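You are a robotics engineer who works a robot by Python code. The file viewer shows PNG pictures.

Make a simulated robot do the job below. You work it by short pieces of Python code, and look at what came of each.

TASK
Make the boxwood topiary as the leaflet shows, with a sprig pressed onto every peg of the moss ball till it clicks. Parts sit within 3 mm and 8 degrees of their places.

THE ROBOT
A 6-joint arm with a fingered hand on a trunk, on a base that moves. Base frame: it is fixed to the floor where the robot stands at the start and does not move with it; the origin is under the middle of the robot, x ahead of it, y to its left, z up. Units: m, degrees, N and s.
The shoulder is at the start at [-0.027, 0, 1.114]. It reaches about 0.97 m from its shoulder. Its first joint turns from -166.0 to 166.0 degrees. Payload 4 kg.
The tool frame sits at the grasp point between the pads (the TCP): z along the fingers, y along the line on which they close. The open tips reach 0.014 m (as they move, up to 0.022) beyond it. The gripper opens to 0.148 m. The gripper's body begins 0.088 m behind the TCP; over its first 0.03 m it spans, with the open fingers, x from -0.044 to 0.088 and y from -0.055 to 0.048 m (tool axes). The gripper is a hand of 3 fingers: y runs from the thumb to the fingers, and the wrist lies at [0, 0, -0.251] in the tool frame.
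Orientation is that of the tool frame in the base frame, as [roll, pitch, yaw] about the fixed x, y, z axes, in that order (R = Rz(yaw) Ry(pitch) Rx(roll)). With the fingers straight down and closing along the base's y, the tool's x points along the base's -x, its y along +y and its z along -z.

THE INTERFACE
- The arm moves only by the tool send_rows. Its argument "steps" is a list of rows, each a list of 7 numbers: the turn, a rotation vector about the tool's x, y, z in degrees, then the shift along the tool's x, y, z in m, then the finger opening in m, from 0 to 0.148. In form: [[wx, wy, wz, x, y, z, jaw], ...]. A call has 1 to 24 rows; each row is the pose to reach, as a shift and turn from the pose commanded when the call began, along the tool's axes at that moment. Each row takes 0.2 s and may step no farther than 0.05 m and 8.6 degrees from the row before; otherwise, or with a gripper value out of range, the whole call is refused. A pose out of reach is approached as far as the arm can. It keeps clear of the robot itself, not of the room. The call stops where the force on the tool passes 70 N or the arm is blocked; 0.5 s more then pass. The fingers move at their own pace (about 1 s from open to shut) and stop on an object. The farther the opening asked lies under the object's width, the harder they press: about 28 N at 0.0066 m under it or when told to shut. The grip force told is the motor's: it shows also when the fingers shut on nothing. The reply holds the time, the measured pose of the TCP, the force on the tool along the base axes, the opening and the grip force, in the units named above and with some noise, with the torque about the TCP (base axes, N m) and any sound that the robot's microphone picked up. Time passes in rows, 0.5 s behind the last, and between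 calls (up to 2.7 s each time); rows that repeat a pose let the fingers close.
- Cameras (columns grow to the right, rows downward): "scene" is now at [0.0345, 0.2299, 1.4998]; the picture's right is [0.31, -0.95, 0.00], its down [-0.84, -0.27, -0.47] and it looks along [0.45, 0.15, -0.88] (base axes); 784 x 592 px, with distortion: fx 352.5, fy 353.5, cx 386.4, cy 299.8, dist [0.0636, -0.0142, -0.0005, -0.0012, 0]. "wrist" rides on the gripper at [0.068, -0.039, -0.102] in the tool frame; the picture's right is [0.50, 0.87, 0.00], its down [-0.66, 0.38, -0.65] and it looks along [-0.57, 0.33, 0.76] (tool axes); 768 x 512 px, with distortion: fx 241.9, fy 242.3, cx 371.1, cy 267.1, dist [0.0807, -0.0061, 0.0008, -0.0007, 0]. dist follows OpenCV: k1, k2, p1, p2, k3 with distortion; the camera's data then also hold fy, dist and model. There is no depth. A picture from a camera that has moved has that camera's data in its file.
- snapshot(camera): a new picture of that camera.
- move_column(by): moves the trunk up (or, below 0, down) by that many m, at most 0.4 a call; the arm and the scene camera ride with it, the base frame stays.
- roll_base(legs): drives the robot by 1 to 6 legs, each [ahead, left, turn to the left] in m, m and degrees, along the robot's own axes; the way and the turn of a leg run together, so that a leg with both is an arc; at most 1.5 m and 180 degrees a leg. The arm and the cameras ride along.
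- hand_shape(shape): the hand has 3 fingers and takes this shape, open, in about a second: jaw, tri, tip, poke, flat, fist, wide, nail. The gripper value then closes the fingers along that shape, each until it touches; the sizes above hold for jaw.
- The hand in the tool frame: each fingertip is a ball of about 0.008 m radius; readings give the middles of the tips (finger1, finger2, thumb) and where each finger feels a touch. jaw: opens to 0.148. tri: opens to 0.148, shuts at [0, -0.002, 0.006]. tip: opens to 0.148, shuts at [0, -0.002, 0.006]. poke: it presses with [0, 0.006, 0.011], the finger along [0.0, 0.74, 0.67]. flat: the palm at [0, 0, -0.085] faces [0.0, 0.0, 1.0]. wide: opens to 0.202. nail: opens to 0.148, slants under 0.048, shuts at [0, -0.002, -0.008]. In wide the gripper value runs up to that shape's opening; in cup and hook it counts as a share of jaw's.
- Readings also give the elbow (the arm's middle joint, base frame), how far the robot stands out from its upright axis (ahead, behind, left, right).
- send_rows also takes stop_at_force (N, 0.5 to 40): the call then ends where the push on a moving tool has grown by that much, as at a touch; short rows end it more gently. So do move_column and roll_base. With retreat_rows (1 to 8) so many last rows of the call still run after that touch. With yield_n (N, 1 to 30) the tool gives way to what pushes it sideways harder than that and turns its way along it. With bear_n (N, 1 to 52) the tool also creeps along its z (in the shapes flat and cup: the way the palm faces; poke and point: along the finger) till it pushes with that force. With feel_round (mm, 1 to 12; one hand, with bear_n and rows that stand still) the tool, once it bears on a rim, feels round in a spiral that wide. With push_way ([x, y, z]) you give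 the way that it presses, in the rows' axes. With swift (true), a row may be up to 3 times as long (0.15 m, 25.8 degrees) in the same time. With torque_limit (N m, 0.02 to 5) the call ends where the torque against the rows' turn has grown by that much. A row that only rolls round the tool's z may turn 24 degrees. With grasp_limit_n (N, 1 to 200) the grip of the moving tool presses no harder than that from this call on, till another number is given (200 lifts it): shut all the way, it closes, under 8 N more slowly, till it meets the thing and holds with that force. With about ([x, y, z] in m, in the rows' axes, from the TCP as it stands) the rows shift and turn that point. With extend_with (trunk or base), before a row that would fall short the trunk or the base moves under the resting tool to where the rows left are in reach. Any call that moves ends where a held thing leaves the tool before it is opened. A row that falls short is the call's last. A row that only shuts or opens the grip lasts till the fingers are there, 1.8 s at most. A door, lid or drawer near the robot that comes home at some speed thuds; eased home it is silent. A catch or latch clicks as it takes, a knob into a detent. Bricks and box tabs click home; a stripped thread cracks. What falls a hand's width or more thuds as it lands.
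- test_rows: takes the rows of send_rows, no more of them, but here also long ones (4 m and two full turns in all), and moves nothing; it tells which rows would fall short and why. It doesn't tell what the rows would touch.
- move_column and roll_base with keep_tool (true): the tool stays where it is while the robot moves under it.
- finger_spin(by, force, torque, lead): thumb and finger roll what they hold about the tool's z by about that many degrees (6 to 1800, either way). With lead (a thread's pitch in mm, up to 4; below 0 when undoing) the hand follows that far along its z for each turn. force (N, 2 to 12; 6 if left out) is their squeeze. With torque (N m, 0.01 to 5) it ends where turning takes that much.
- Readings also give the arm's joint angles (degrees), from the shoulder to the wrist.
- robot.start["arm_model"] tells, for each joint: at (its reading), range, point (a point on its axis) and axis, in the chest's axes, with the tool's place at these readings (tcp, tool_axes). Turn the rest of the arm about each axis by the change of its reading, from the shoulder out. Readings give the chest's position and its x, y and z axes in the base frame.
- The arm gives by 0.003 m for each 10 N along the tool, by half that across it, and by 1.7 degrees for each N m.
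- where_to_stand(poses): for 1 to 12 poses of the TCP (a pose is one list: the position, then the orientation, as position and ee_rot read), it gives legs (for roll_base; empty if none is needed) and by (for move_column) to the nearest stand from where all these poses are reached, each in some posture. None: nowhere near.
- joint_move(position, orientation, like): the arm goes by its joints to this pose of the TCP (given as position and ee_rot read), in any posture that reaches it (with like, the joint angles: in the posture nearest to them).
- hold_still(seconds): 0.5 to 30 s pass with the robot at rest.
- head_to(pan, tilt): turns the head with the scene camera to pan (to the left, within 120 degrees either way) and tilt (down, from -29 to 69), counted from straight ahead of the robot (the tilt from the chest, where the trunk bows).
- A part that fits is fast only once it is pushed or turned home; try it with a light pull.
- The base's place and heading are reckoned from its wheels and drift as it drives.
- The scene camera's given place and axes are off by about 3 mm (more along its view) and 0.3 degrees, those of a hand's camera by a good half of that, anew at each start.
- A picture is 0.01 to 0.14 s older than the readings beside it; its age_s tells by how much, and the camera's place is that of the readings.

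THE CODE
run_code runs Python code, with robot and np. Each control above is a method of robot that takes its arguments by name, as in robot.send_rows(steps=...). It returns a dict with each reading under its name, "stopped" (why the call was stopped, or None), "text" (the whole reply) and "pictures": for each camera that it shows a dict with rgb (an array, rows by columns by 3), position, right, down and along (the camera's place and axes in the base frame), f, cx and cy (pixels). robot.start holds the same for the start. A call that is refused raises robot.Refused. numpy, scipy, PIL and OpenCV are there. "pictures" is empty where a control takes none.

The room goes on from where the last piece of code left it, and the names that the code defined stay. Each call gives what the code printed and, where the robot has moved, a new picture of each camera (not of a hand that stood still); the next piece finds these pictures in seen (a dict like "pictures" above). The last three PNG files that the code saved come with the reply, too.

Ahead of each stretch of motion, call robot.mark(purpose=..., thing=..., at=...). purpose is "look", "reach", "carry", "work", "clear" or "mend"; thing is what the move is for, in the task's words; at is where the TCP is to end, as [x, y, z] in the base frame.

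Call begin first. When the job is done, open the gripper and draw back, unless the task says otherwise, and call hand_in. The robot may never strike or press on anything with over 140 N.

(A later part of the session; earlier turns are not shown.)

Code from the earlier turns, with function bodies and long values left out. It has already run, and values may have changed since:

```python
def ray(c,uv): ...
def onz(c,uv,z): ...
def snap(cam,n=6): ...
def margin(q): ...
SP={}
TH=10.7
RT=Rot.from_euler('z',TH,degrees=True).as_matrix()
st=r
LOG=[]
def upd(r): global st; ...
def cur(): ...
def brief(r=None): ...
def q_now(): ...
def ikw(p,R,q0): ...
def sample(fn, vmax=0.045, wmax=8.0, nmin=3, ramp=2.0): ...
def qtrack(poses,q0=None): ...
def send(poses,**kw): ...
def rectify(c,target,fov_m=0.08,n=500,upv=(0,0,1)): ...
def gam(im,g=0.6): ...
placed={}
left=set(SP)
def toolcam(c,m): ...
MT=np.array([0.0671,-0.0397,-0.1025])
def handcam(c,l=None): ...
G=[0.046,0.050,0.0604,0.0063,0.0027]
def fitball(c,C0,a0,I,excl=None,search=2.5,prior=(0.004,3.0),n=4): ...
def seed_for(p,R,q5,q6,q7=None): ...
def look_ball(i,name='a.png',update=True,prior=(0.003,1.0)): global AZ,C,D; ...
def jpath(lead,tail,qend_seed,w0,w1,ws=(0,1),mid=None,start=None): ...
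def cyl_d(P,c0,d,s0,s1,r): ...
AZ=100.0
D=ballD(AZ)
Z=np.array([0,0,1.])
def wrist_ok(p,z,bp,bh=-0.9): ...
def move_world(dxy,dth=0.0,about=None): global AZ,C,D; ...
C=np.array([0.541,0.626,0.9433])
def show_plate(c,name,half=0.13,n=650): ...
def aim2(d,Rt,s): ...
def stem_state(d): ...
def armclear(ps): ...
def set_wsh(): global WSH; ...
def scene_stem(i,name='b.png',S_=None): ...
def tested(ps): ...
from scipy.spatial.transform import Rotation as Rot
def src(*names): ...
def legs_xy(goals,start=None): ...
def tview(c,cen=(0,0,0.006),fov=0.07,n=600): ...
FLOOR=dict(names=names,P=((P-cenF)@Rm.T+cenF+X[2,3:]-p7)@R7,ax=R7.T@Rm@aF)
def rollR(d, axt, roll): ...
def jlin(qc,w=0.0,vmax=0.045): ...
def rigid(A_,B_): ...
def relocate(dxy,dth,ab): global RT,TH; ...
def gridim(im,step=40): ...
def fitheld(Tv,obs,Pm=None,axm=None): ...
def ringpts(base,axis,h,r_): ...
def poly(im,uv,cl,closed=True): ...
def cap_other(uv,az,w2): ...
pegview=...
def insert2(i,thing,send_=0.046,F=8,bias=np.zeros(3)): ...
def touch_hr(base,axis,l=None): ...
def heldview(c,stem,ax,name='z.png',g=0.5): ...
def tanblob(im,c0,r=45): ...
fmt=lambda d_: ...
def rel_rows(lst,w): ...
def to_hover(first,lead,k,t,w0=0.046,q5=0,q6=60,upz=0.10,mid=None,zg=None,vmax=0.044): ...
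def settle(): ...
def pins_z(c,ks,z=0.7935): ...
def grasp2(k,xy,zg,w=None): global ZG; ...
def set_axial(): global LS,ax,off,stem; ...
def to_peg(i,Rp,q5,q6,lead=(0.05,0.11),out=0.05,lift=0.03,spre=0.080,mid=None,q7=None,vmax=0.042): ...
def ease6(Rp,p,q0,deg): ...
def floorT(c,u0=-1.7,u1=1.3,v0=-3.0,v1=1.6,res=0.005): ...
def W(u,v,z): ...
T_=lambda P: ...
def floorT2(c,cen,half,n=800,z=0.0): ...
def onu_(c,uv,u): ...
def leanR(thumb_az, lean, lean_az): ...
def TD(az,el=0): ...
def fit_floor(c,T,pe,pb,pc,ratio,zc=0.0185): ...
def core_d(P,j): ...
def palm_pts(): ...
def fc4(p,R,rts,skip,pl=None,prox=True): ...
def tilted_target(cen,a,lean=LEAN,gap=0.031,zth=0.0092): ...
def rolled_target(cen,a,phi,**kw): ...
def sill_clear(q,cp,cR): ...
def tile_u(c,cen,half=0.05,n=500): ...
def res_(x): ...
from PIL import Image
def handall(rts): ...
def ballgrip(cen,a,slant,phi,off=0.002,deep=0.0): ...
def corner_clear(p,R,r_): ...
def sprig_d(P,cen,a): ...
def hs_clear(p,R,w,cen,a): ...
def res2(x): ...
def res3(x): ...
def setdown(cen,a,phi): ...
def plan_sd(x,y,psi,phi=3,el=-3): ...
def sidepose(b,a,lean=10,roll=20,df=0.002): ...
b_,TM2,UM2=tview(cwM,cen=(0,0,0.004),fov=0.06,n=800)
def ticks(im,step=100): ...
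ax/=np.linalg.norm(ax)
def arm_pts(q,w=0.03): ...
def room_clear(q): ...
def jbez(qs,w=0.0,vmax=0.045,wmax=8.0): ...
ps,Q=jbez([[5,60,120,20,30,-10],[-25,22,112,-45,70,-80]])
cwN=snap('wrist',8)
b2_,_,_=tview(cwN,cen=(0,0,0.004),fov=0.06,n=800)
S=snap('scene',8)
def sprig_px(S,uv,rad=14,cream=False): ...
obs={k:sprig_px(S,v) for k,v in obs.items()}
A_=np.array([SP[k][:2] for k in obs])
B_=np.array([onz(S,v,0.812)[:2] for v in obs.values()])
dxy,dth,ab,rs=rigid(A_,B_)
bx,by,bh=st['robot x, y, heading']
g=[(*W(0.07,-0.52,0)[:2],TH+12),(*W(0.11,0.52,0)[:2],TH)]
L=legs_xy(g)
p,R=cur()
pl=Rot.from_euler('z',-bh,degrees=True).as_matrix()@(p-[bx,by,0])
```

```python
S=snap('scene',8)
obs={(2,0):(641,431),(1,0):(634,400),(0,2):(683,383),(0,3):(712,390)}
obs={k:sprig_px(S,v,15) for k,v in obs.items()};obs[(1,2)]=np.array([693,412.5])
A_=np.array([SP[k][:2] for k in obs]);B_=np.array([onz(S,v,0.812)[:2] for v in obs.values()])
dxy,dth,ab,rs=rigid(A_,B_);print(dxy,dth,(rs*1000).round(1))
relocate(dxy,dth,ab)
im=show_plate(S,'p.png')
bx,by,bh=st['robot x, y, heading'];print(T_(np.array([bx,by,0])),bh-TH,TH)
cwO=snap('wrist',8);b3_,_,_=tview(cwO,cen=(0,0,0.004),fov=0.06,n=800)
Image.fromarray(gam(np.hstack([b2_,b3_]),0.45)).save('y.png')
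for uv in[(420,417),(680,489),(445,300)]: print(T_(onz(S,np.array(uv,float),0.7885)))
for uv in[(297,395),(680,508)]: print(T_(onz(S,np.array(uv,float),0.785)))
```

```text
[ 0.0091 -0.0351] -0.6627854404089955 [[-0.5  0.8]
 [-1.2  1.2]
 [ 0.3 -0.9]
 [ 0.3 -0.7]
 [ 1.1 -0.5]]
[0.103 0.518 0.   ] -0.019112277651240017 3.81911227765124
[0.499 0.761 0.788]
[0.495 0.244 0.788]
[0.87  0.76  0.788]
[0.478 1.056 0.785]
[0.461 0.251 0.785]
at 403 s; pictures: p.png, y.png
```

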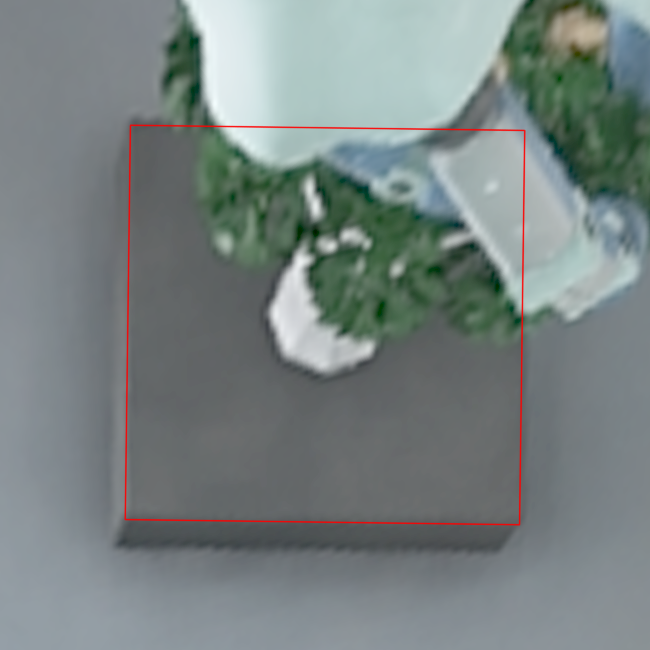

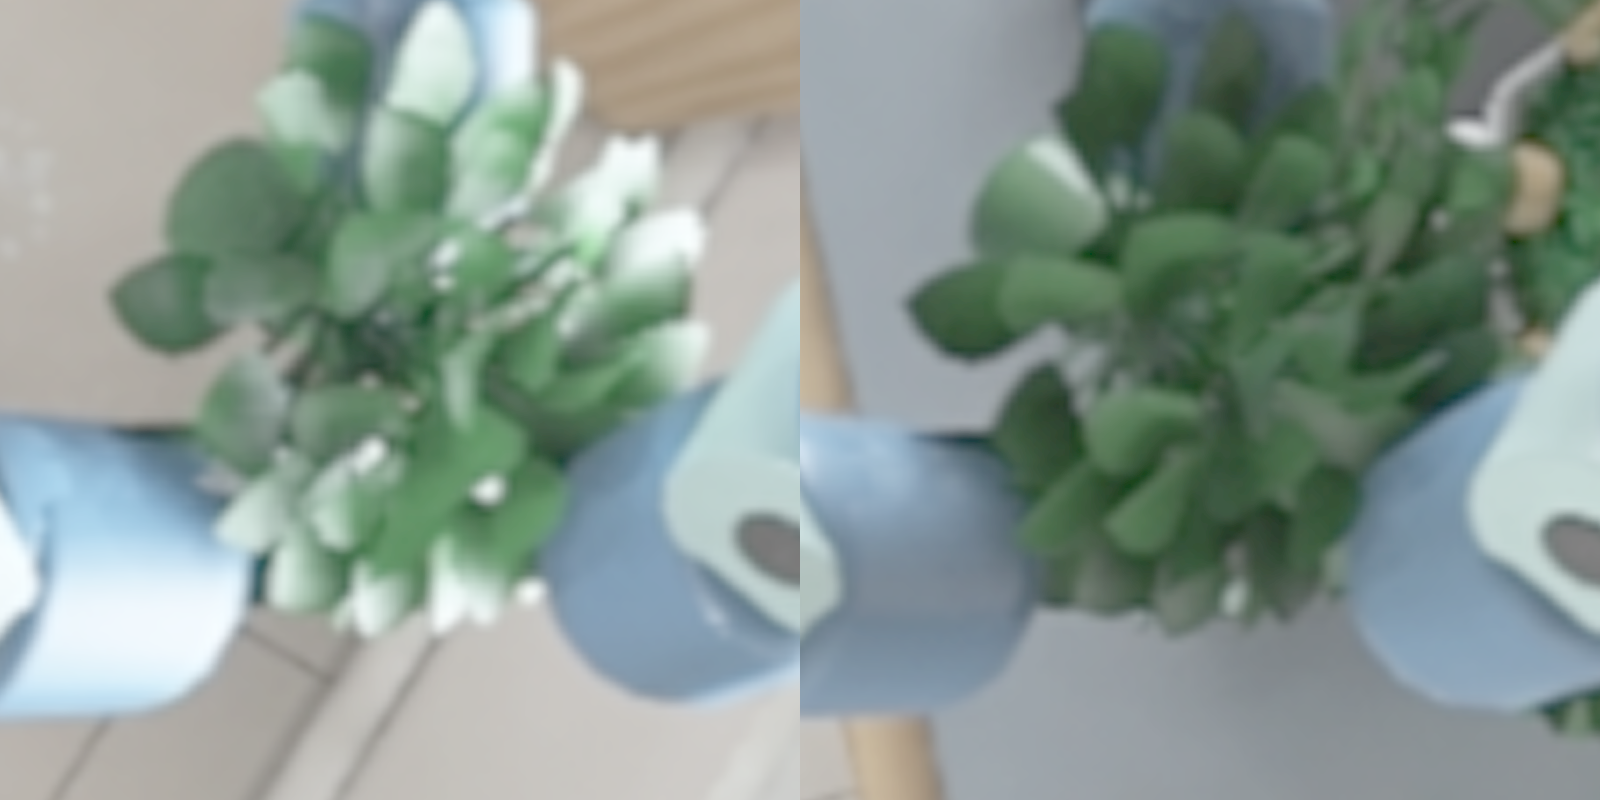

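```python
def rch(p,z,bu,bv,hd=0): return int(wrist_ok(p@RT,z@RT,(bu-WSH[0],bv-WSH[1]),hd))
print('stand      9 |',list(range(10,18)),'|',left)
for bu,bv in[(0.103,0.518),(0.13,0.518),(0.16,0.518),(0.21,0.518),(0.21,0.45),(0.21,0.4),(0.21,0.35),(0.21,0.3),(0.21,0.6),(0.16,0.4),(0.16,0.3)]:
    R=rollR(D[9],ax,98);p=aim2(D[9],R,0.05)
    print((bu,bv),rch(p,R[:,2],bu,bv),'|',[min(rch(C+s*D[i],-D[i],bu,bv) for s in(0.075,0.125)) for i in range(10,18)],'|',[min(rch(np.r_[SP[k][:2],z],-Z,bu,bv) for z in(0.816,0.88)) for k in left])
```

```text
stand      9 | [10, 11, 12, 13, 14, 15, 16, 17] | {(1, 2), (0, 4), (0, 2), (1, 0), (2, 5), (0, 3), (2, 0), (1, 4)}
(0.103, 0.518) 19 | [22, 30, 2, 29, 24, -99, -99, 56] | [52, -99, -99, 58, 43, -99, 49, 36]
(0.13, 0.518) 17 | [25, 25, -2, 24, 27, -99, -99, 49] | [55, -99, 43, 60, 47, -99, 43, 43]
(0.16, 0.518) 16 | [28, 20, -7, 19, 30, -99, -99, 42] | [58, -99, 49, 53, 50, 42, 37, 48]
(0.21, 0.518) 15 | [32, 13, -15, 11, 34, 4, 3, 32] | [55, 44, 56, 42, 55, 51, 28, 54]
(0.21, 0.45) 14 | [26, 20, -13, 5, 39, 7, -1, 33] | [47, 52, 60, 37, 58, 57, 23, 60]
(0.21, 0.4) 13 | [21, 26, -9, 2, 42, 9, -8, 35] | [42, 56, 58, 34, 49, 60, 20, 54]
(0.21, 0.35) 12 | [15, 34, -4, 0, 40, 10, -99, 38] | [38, 59, 54, 33, 41, 58, 18, 48]
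(0.21, 0.3) 9 | [7, 42, 2, 0, 40, 10, -99, 43] | [35, 59, 51, 33, 34, 54, 18, 42]
(0.21, 0.6) 14 | [39, 5, -12, 20, 26, -2, 6, 34] | [57, -99, 48, 51, 43, 39, 38, 43]
(0.16, 0.4) 14 | [16, 34, -2, 10, 39, -99, -99, 45] | [52, 50, 57, 45, 58, 54, 29, 59]
(0.16, 0.3) 11 | [-99, 46, 7, 9, 46, -99, -99, 53] | [45, 56, 60, 43, 43, 59, 28, 53]
at 403 s; pictures: none, as the robot has not moved
```

```python
tcO=toolcam(cwO,MT);_,TO,UO=tview(cwO,cen=(0,0,0.004),fov=0.06,n=800)
d=ray(tcO,UO(224,191))
tt=np.mean([l['touch'] for l in LOG[-4:]],0);tp=np.mean([l['fingertips'] for l in LOG[-4:]],0);print(tt,tp)
# centre of the leaf mass in the picture
dc=ray(tcO,UO(432,335))
ims=[]
for zs,zc in((0.004,0.001),(0.008,0.003),(0.008,0.006),(0.012,0.006)):
    b=MT+d*(zs-MT[2])/d[2];c0=MT+dc*(zc-MT[2])/dc[2];a=(c0-b)/np.linalg.norm(c0-b)
    hr=lambda P:[(round(float((x-b)@a)*1000,1),round(float(np.linalg.norm(x-b-((x-b)@a)*a))*1000,1)) for x in P]
    print(zs,zc,b.round(4),a.round(3),round(np.linalg.norm(c0-b),4),hr(tt),hr(tp))
FL=FLOOR;print(FL.keys())
l1=[l for l in LOG if 225<l['t']<275 and 'touch' in l and l.get('finger_force',0)>4]
for l in l1[-6:]: print(l['t'],l['fingertips'],l['touch'])
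```

```text
[[ 0.0133  0.0089  0.006 ]
 [-0.0179  0.0071  0.005 ]
 [-0.0011 -0.016   0.0072]] [[ 0.0193  0.0106  0.0061]
 [-0.0208  0.0121  0.0058]
 [ 0.0001 -0.0208  0.0058]]
0.004 0.001 [-0.0109  0.0232  0.004 ] [ 0.263 -0.957 -0.123] 0.0245 [(19.8, 20.1), (13.5, 11.3), (39.8, 8.2)] [(19.8, 26.2), (7.9, 12.8), (44.8, 7.4)]
0.008 0.003 [-0.0139  0.0256  0.008 ] [ 0.299 -0.936 -0.187] 0.0267 [(24.1, 21.0), (16.7, 9.5), (42.9, 7.4)] [(24.3, 27.2), (11.0, 10.7), (48.0, 7.0)]
0.008 0.006 [-0.0139  0.0256  0.008 ] [ 0.239 -0.968 -0.081] 0.0247 [(22.8, 22.4), (17.2, 8.5), (43.4, 3.6)] [(22.6, 28.6), (11.6, 10.1), (48.4, 3.0)]
0.012 0.006 [-0.0168  0.028   0.012 ] [ 0.312 -0.926 -0.212] 0.0283 [(28.3, 22.4), (20.5, 8.2), (46.7, 5.3)] [(28.6, 28.7), (14.8, 9.4), (51.8, 4.9)]
dict_keys(['names', 'P', 'ax'])
234.0 [[0.0174, 0.0104, 0.0037], [-0.0213, 0.0118, 0.0057], [-0.0002, -0.0193, 0.0059]] [[0.0135, 0.0092, 0.0042], [-0.0196, 0.0079, 0.0049], [-0.003, -0.0155, 0.0058]]
237.4 [[0.0161, 0.0104, 0.0049], [-0.0214, 0.0119, 0.0051], [-0.0001, -0.0202, 0.0061]] [[0.0135, 0.0088, 0.0043], [-0.0176, 0.0064, 0.0053], [-0.0025, -0.0146, 0.007]]
249.4 [[0.0192, 0.0111, 0.0061], [-0.0197, 0.0115, 0.0058], [-0.0002, -0.0238, 0.0054]] [[0.0161, 0.0064, 0.007], [-0.0185, 0.0054, 0.0059], [-0.0003, -0.0187, 0.0063]]
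253.2 [[0.0192, 0.0111, 0.0061], [-0.0197, 0.0115, 0.0058], [-0.0002, -0.0238, 0.0054]] [[0.0149, 0.0069, 0.0069], [-0.0177, 0.0048, 0.0065], [0.0002, -0.0191, 0.0056]]
257.0 [[0.0196, 0.0076, 0.0061], [-0.0189, 0.0089, 0.0052], [-0.0005, -0.026, 0.0062]] [[0.0164, 0.0044, 0.0072], [-0.017, 0.0028, 0.006], [-0.0007, -0.0214, 0.0072]]
263.4 [[0.0242, 0.0138, 0.0056], [-0.0217, 0.0122, 0.0059], [0.0001, -0.0251, 0.0062]] [[0.0178, 0.0115, 0.0074], [-0.0147, 0.0099, 0.0068], [0.0006, -0.0184, 0.0068]]
at 403 s; pictures: none, as the robot has not moved
```

```python
stem=np.array([-0.0106,0.023,0.0036]);ax=np.array([0.262,-0.957,-0.122]);ax/=np.linalg.norm(ax)
rts=[0.022,0.024,0.0208]
for roll in(85,90,94,98,102,106):
    R=rollR(D[9],ax,roll);p=aim2(D[9],R,0.05);q=seed_for(p,R,-90,95)
    print(roll,fc4(p,R,rts,9),fc4(p,R,[0.030]*3,9),q.round(),margin(q).min().round())
Rp=rollR(D[9],ax,98);pre=aim2(D[9],Rp,0.078)
p0,R0=cur();q0,_=ikw(p0,R0,q_now())
fn=jpath([],[(pre+0.05*D[9]+0.12*Z,Rp),(pre+0.04*D[9]+0.02*Z,Rp),(pre+0.015*D[9],Rp),(pre,Rp)],seed_for(pre,Rp,-90,95),0,0,start=(p0,R0,q0))
ps=sample(fn,vmax=0.035,wmax=7.5,ramp=2.5);ps+=[ps[-1]]
Q=qtrack(ps);AC=armclear(ps)
def held_clear(p,R,skip):
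    c_=p+R@(stem+0.024*ax);s_=p+R@stem
    return round(min([(core_d(np.array([c_]),j)[0]-0.0195) for j in placed]+[(cyl_d(np.array([c_,s_]),C,D[j],0.04,0.0604,0.0063)-[0.021,0.006]).min() for j in range(18) if j!=skip and j not in placed])*1000,1)
for (p,R,w),q,a in zip(ps,Q,AC): print(T_(p).round(3),q.round(),fc4(p,R,rts,9),held_clear(p,R,9),a)
tested(ps)
```

```text
85 ((6.9, 0), (-1.1, 0), 2.1) ((8.6, 0), (1.5, 0), -0.2) [ -28.   61.  102. -107.   82. -118.] 33.0
90 ((9.2, 0), (1.3, 0), 2.1) ((11.0, 0), (4.2, 0), -0.2) [ -28.   64.  100. -108.   87. -116.] 28.0
94 ((11.0, 0), (3.5, 0), 2.1) ((12.9, 0), (6.5, 0), -0.2) [ -28.   66.   98. -109.   92. -115.] 23.0
98 ((12.8, 0), (5.7, 0), 2.1) ((14.9, 0), (8.7, 0), -0.2) [ -28.   69.   96. -109.   96. -114.] 19.0
102 ((14.6, 0), (7.7, 0), 2.1) ((15.5, 10), (10.8, 0), -0.2) [ -28.   71.   93. -110.   99. -114.] 16.0
106 ((16.4, 0), (5.8, 0), 2.1) ((15.7, 10), (9.9, 0), -0.2) [ -27.   74.   91. -111.  103. -113.] 12.0
[0.522 0.538 1.081] [-26.  22. 112. -46.  71. -80.   0.] ((105.7, 12), (98.1, 2), 119.1) 103.5 [413. 250. 368.]
[0.529 0.541 1.081] [-27.  23. 111. -48.  71. -82.   0.] ((101.8, 12), (95.1, 2), 114.8) 100.1 [407. 249. 362.]
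[0.54  0.546 1.08 ] [-28.  25. 110. -51.  72. -85.   0.] ((96.3, 12), (91.2, 2), 108.6) 93.9 [398. 247. 352.]
[0.553 0.552 1.079] [-29.  28. 109. -55.  74. -88.   0.] ((90.1, 11), (87.5, 2), 101.4) 87.5 [386. 245. 339.]
[0.567 0.558 1.077] [-31.  30. 108. -58.  75. -91.   0.] ((81.9, 11), (84.8, 2), 94.5) 81.0 [373. 242. 324.]
[0.58  0.565 1.075] [-32.  32. 107. -62.  76. -94.   0.] ((74.2, 11), (81.1, 1), 87.8) 74.0 [361. 238. 309.]
[0.594 0.571 1.073] [-32.  35. 105. -66.  78. -97.   0.] ((67.5, 11), (75.7, 1), 81.6) 68.2 [349. 233. 292.]
[0.609 0.577 1.07 ] [ -33.   38.  104.  -70.   79. -100.    0.] ((61.8, 11), (71.3, 1), 75.9) 63.6 [337. 228. 274.]
[0.623 0.584 1.066] [ -34.   40.  103.  -75.   81. -104.    0.] ((57.8, 11), (66.3, 1), 71.0) 60.7 [325. 222. 255.]
[0.638 0.59  1.061] [ -34.   43.  101.  -79.   82. -107.    0.] ((56.3, 11), (61.2, 1), 66.9) 58.0 [312. 214. 234.]
[0.654 0.597 1.055] [ -34.   46.  100.  -83.   84. -110.    0.] ((50.6, 10), (52.7, 0), 63.9) 54.6 [299. 205. 212.]
[0.669 0.603 1.047] [ -34.   50.   98.  -88.   85. -114.    0.] ((47.7, 10), (42.4, 0), 62.1) 51.4 [286. 195. 187.]
[0.685 0.61  1.036] [ -33.   54.   96.  -93.   87. -117.    0.] ((46.7, 10), (32.0, 0), 60.7) 49.6 [271. 184. 160.]
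[0.702 0.616 1.021] [ -33.   58.   93.  -98.   89. -120.    0.] ((44.7, 0), (19.7, 0), 58.1) 48.3 [254. 171. 127.]
[0.717 0.619 0.996] [ -32.   64.   90. -104.   92. -122.    0.] ((35.3, 0), (8.3, 0), 52.1) 46.0 [233. 155.  85.]
[0.721 0.614 0.969] [ -30.   68.   88. -107.   93. -122.    0.] ((31.5, 0), (8.3, 0), 45.0) 36.8 [217. 143.  47.]
[0.715 0.605 0.953] [ -30.   70.   89. -108.   94. -120.    0.] ((28.9, 0), (9.0, 0), 36.0) 26.7 [211. 134.  30.]
[0.71  0.598 0.95 ] [ -29.   70.   90. -109.   95. -118.    0.] ((24.5, 0), (8.3, 0), 28.3) 20.7 [210. 130.  27.]
[0.71  0.598 0.95 ] [ -29.   70.   90. -109.   95. -118.    0.] ((24.5, 0), (8.3, 0), 28.3) 20.7 [210. 130.  27.]
every row is in reach
at 403 s; pictures: scene, wrist
```

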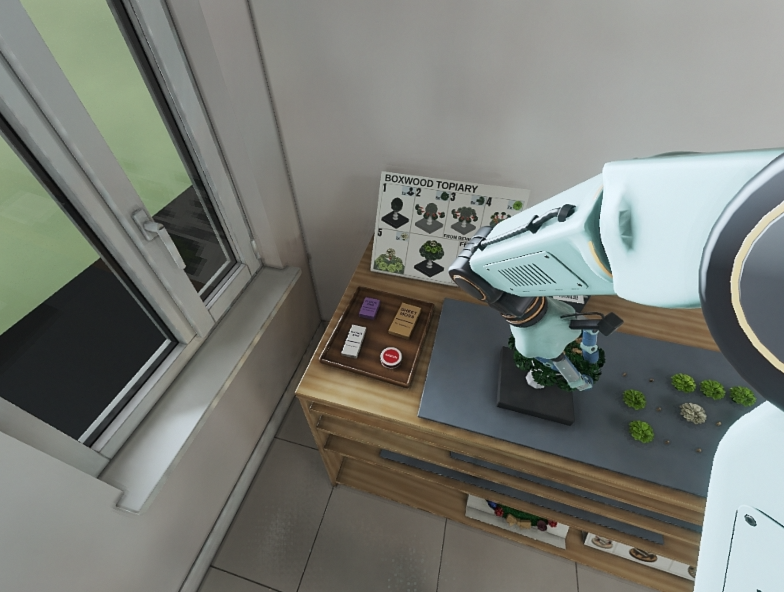

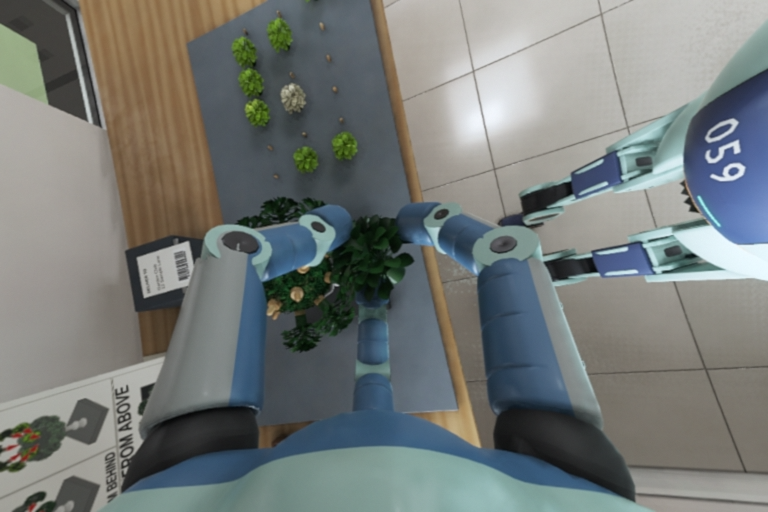

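```python
off=np.array([-0.004,0.0]);LS=0.025
Hc0=look_ball(9,name=None,update=False,prior=(0.004,0.7)) if False else None
Rp=rollR(D[9],ax,100);pre=aim2(D[9],Rp,0.080)
fn=jpath([],[(pre+0.07*D[9]+0.12*Z,Rp),(pre+0.055*D[9]+0.015*Z,Rp),(pre+0.018*D[9],Rp),(pre,Rp)],seed_for(pre,Rp,-90,95),0,0,start=(p0,R0,q0))
ps=sample(fn,vmax=0.03,wmax=7.5,ramp=2.5);ps+=[ps[-1]]
print(len(ps),[fc4(p,R,rts,9)[1][0] for p,R,w in ps],armclear(ps).min(0))
if tested(ps):
    robot.mark(purpose='carry',thing='dark sprig to its peg',at=[float(v) for v in pre])
    r=send(ps);brief();print(settle())
    Hc=look_ball(9,update=False);pegview(Hc,9);Sc=scene_stem(9)
```

```text
19 [98.0, 95.0, 91.1, 87.6, 85.6, 79.9, 75.1, 71.7, 68.0, 60.7, 51.9, 43.8, 34.3, 24.3, 18.4, 15.7, 12.1, 10.3, 10.3] [210. 130.  18.]
every row is in reach
t: 407.4 | position: [0.6764, 0.6492, 0.9502] | ee_rot: [50.6, -74.9, 88.2] | ft_force: [-0.1, 0.7, 0.9] | torque: [0.01, -0.01, 0.01] | gripper_width: 0.0287 | finger_force: 6.5 | fingertips: [[0.0186, 0.01, 0.0049], [-0.0213, 0.0114, 0.0049], [0.0001, -0.0208, 0.0058]] | touch: [[0.013, 0.0091, 0.0064], [-0.0177, 0.0089, 0.0053], [-0.0018, -0.0164, 0.0066]] | joint angles: [-29.3, 71.4, 0.0, 88.6, -109.2, 96.3, -118.3] | joints allow a turn about the tool's z of: [290.0, -50.0] | stops so far: 1
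[ 1.4  0.8 -0.4]
ball [ 0.6234  0.5629  0.942  93.0812] rms 0.66 {9: 38, 10: 0, 11: 0, 12: 0, 16: 0, 17: 0}
ball [ 0.6233  0.5637  0.9422 92.8917] rms 0.59 {9: 42, 10: 0, 11: 0, 12: 0, 16: 0, 17: 0}
dC [ 2.4  2.7 -0.2] dAZ -0.18
at 407 s; pictures: scene, wrist, a.png, z.png, b.png
```

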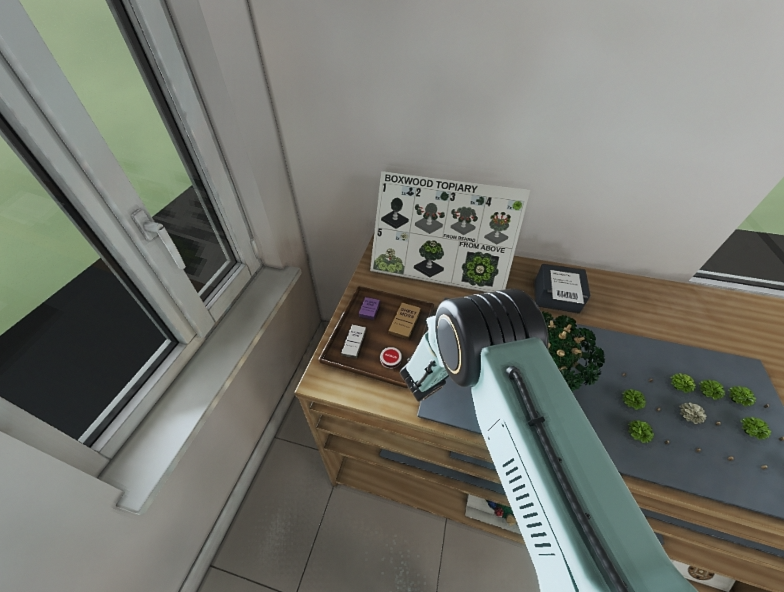

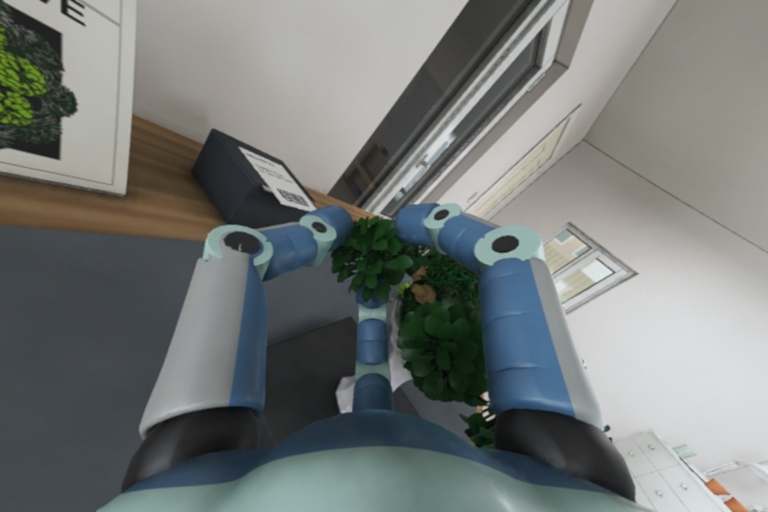

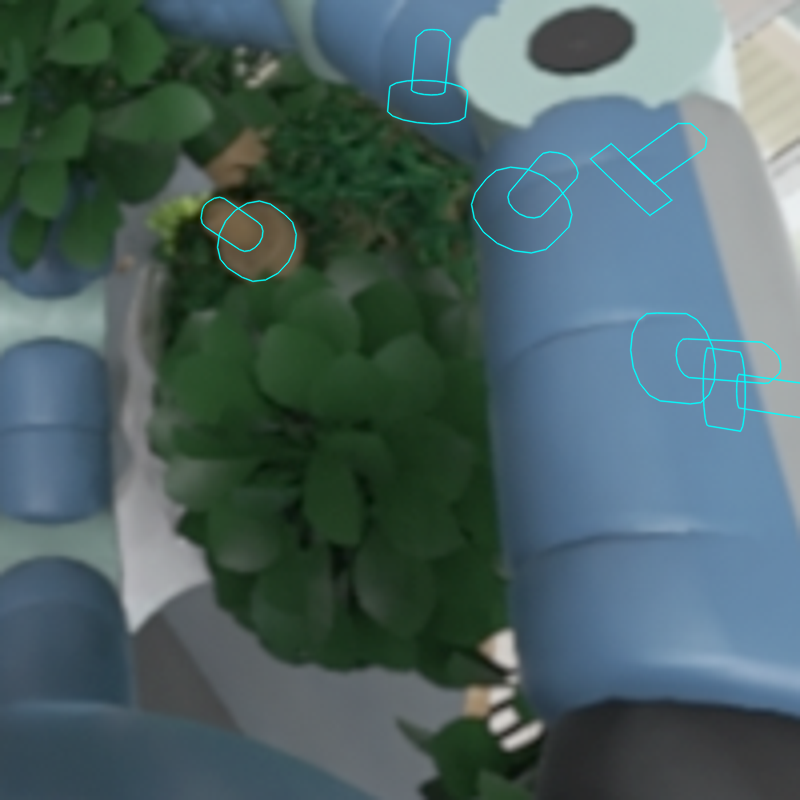

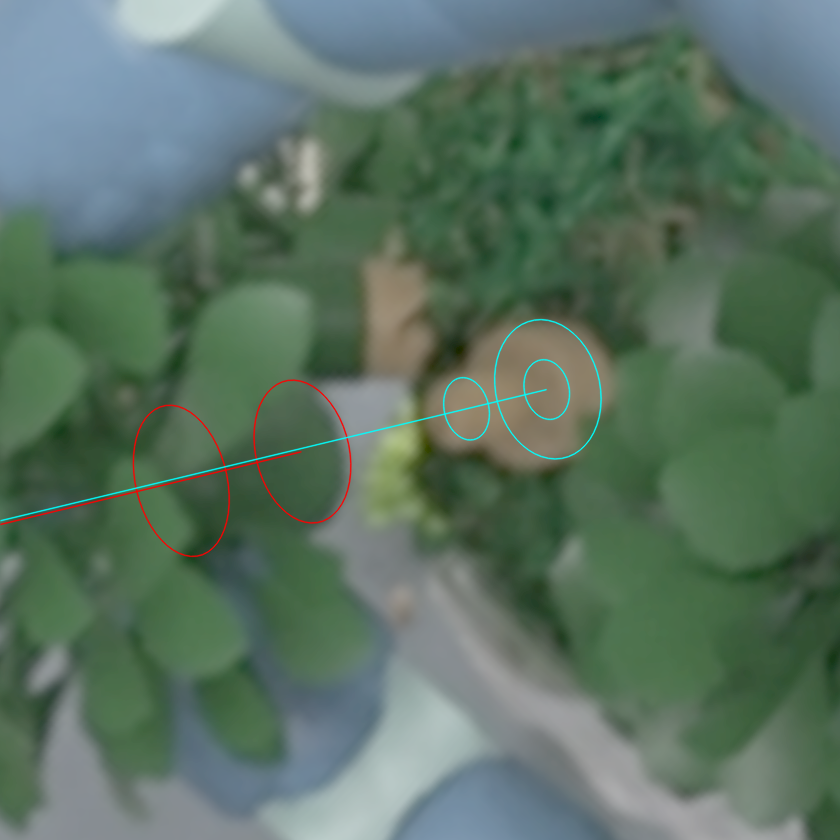

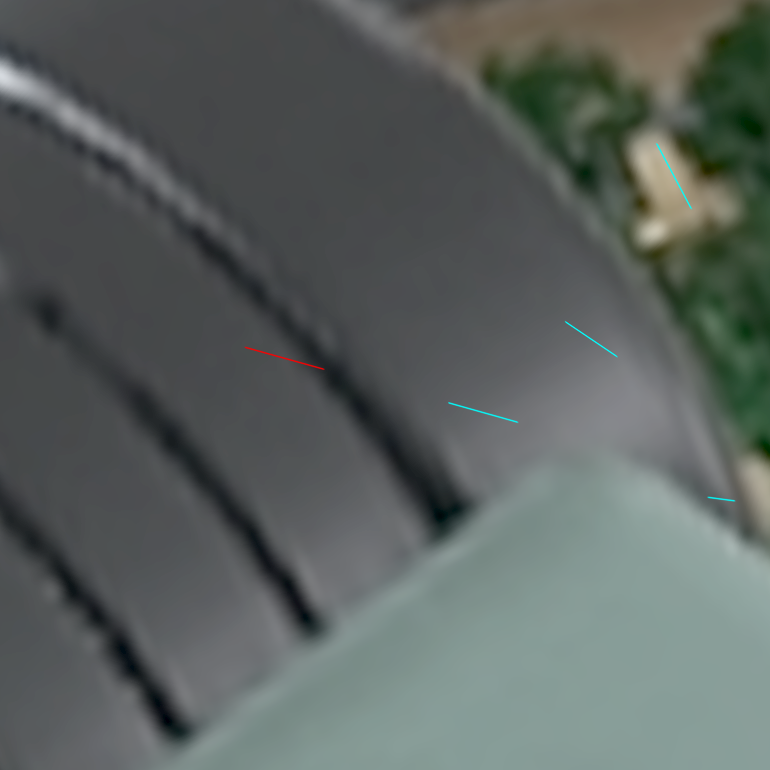

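```python
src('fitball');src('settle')
lO=[l for l in LOG if abs(l['t']-403.4)<0.3][-1];hO=handcam(cwO,lO)
def ballview(c,name=None,Cc=None,fov=0.16,n=900,upv=Z,Dd=None):
    Cc=C if Cc is None else Cc;Dd=D if Dd is None else Dd
    im,T,U=rectify(c,C,fov,n,upv=upv);im=gam(im,0.55).copy();v=c['position']-C;v/=np.linalg.norm(v)
    for j in range(18):
        if Dd[j]@v>-0.15:
            for h,r_ in ((0.05,0.0063),(0.0604,0.0027)): poly(im,T(ringpts(Cc,Dd[j],h,r_)),(0,255,255))
    im=ticks(im)
    if name: Image.fromarray(im).save(name)
    return im,T,U
_,TbO,UbO=ballview(hO,'a.png',upv=RT[:,0])
_,TbS,UbS=ballview(Sc,'b.png',fov=0.2)
_,TbH,UbH=ballview(Hc,'c.png')
```

```text
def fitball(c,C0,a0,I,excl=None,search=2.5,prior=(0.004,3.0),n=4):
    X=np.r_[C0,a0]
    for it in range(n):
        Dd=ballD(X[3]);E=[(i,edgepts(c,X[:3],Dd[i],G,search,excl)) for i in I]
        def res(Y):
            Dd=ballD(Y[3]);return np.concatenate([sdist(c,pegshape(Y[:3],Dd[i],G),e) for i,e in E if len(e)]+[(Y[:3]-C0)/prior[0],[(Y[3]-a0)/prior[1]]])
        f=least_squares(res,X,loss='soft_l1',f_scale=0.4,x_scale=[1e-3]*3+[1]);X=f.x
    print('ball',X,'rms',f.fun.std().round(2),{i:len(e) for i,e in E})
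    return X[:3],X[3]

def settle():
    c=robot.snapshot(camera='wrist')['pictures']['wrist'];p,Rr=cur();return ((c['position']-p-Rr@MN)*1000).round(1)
at 407 s; pictures: a.png, b.png, c.png
```

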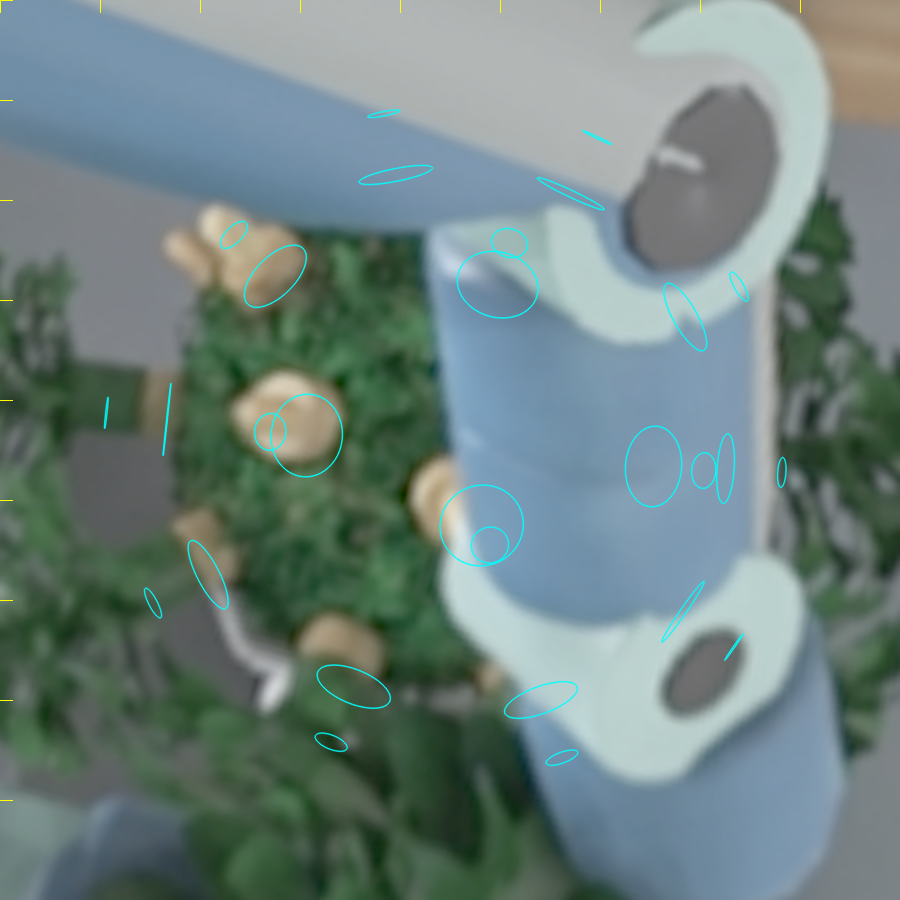

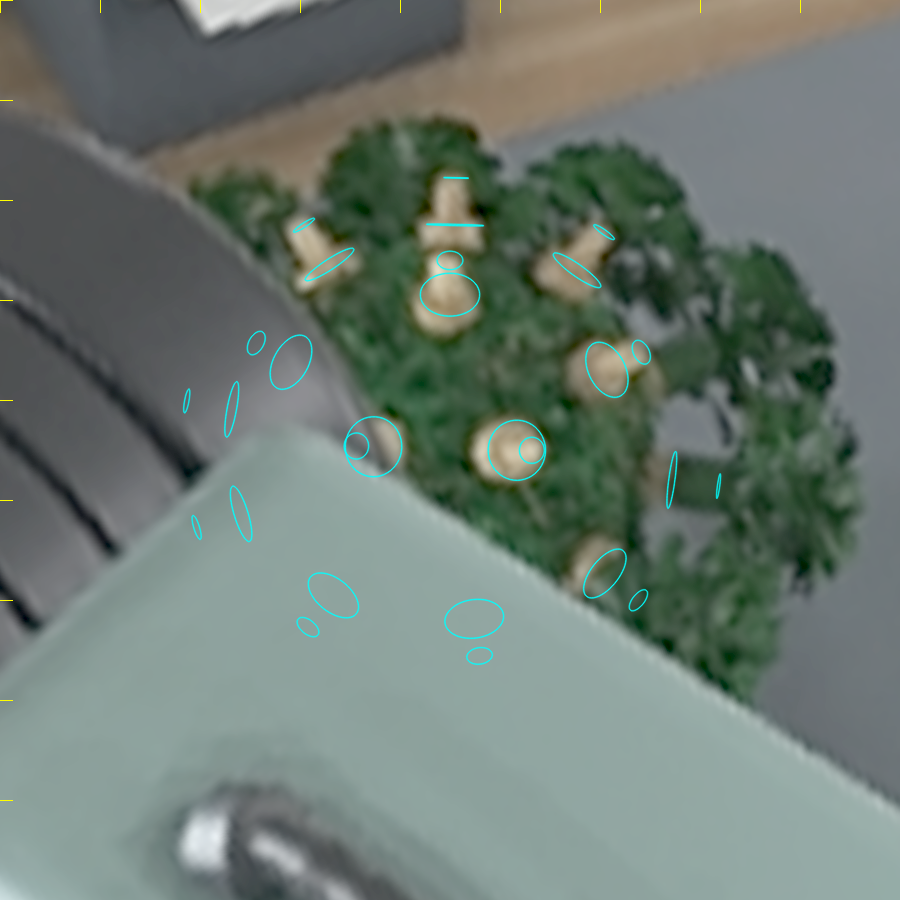

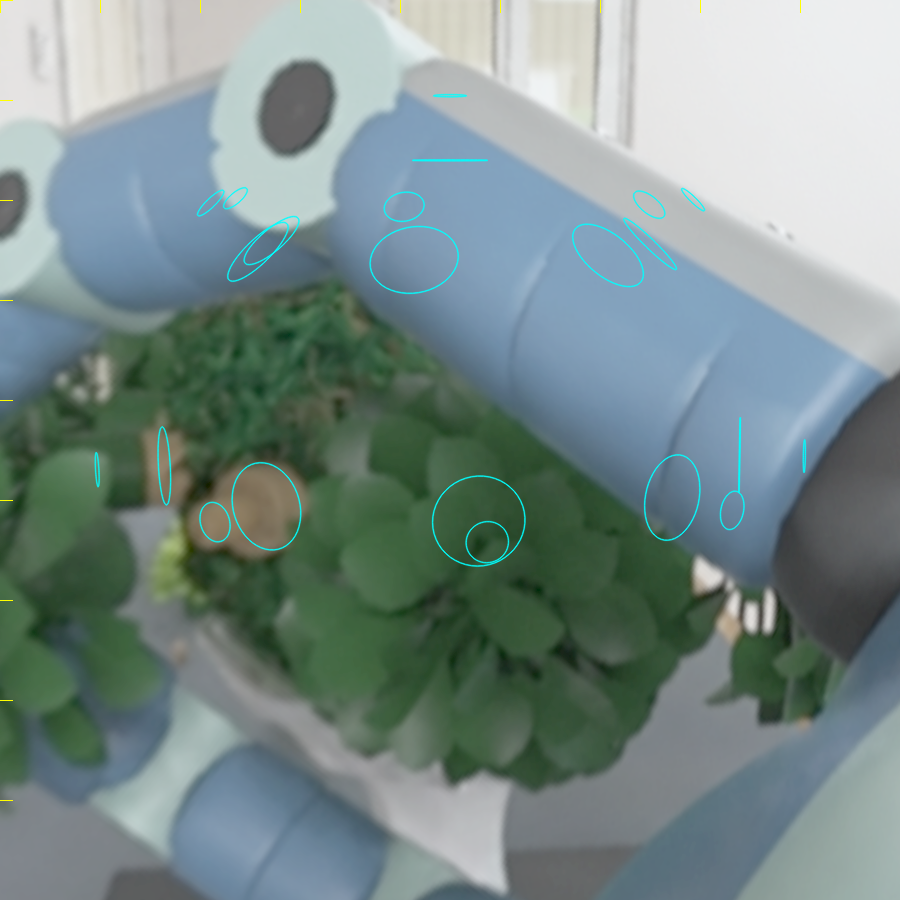

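```python
none=lambda q:np.zeros(len(q),bool)
C1,A1=fitball(Sc,C,AZ,[12,13,14,15,16,17],none,search=2.0,prior=(0.004,3.0),n=3);print((C1-C)@RT*1000,A1-AZ)
ims=[]
for c,j,upv in((hO,10,RT[:,0]),(hO,9,RT[:,0]),(hO,0,RT[:,0]),(Hc,9,Z),(Hc,8,Z),(hO,11,RT[:,0])):
    im,T,U=rectify(c,C+0.052*D[j],0.035,490,upv=upv);im=gam(im,0.55).copy()
    for h,r_ in ((0.05,0.0063),(0.0604,0.0027)): poly(im,T(ringpts(C,D[j],h,r_)),(0,255,255))
    ims.append(ticks(im,70));globals()['Tq%d'%len(ims)]=T;globals()['Uq%d'%len(ims)]=U
Image.fromarray(np.vstack([np.hstack(ims[:3]),np.hstack(ims[3:])])).save('a.png');print(G);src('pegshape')
```

```text
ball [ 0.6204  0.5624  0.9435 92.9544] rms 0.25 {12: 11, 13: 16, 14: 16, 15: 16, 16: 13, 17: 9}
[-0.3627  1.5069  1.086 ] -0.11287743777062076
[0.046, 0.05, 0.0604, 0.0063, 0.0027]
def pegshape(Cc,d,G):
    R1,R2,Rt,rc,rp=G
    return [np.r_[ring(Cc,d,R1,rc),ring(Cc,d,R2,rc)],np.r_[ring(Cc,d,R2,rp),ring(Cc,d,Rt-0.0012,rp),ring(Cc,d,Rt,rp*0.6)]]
at 407 s; pictures: a.png
```

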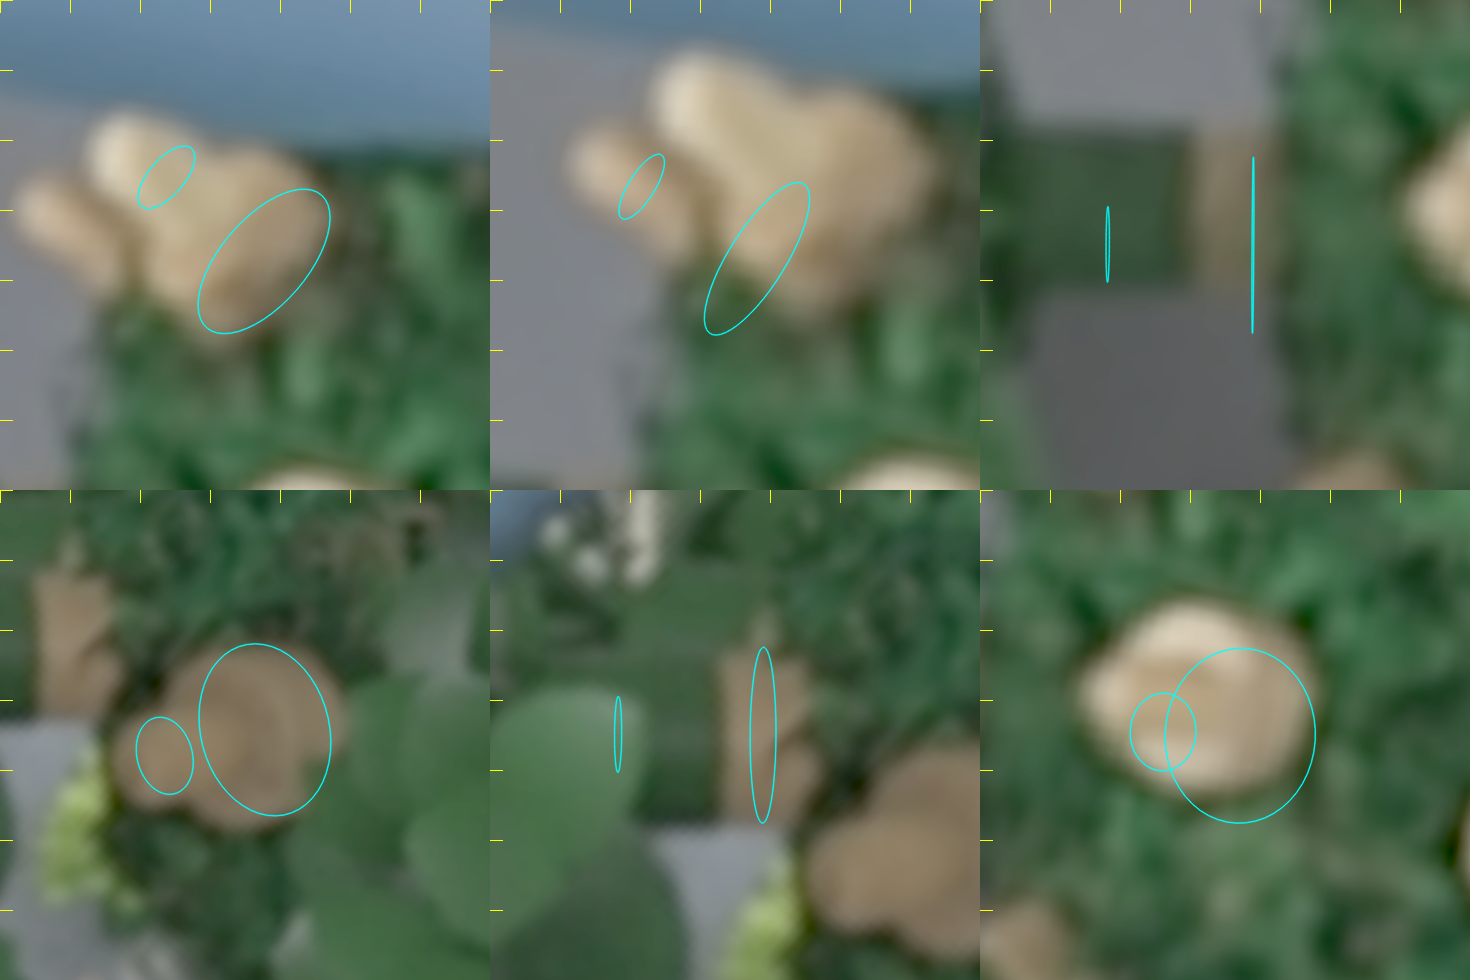

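```python
dC=RT@np.array([0.0024,0.0034,-0.0003]);move_world(dC[:2],-0.1);C[2]+=dC[2];set_wsh()
im,Tv,Uv=pegview(Hc,9,name=None)
# stem end as seen now
dd=ray(Hc,Uv(297,452));p,R=cur();s_=p+R@stem;s2_=Hc['position']+dd*((s_-Hc['position'])@dd);stem=R.T@(s2_-p);print(stem)
print(stem_state(D[9]))
ok=insert2(9,'dark sprig',F=6,send_=0.045);print(ok)
Hc2=handcam(snap('wrist',6));pegview(Hc2,9)
```

```text
[-0.0113  0.0198  0.0049]
(77.8, array([-1.2, -0.5,  1.6]), 0.3)
t: 410.6 | position: [0.6632, 0.6285, 0.9497] | ee_rot: [50.4, -74.8, 88.2] | ft_force: [2.1, 2.6, -0.4] | torque: [-0.03, 0.06, 0.07] | gripper_width: 0.0286 | finger_force: 7.6 | fingertips: [[0.0186, 0.01, 0.0049], [-0.0211, 0.0102, 0.0046], [-0.0001, -0.0224, 0.0061]] | touch: [[0.0125, 0.0081, 0.0068], [-0.0175, 0.007, 0.0042], [-0.0024, -0.017, 0.0075]] | joint angles: [-28.3, 70.1, 0.0, 93.8, -109.6, 97.4, -114.5] | joints allow a turn about the tool's z of: [280.0, -50.0] | heard: snap | stops so far: 1 | stopped in row 13: the force on the tool changed by as much as was asked; the commanded pose now lies on the row's line, as far along as the tool got
stem (53.3, array([-0.8, -0.4,  1.8]), 0.1) axial 3.3 side (world) [ 0.3 -0.2 -0.5]
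True
at 411 s; pictures: scene, wrist, z.png
```

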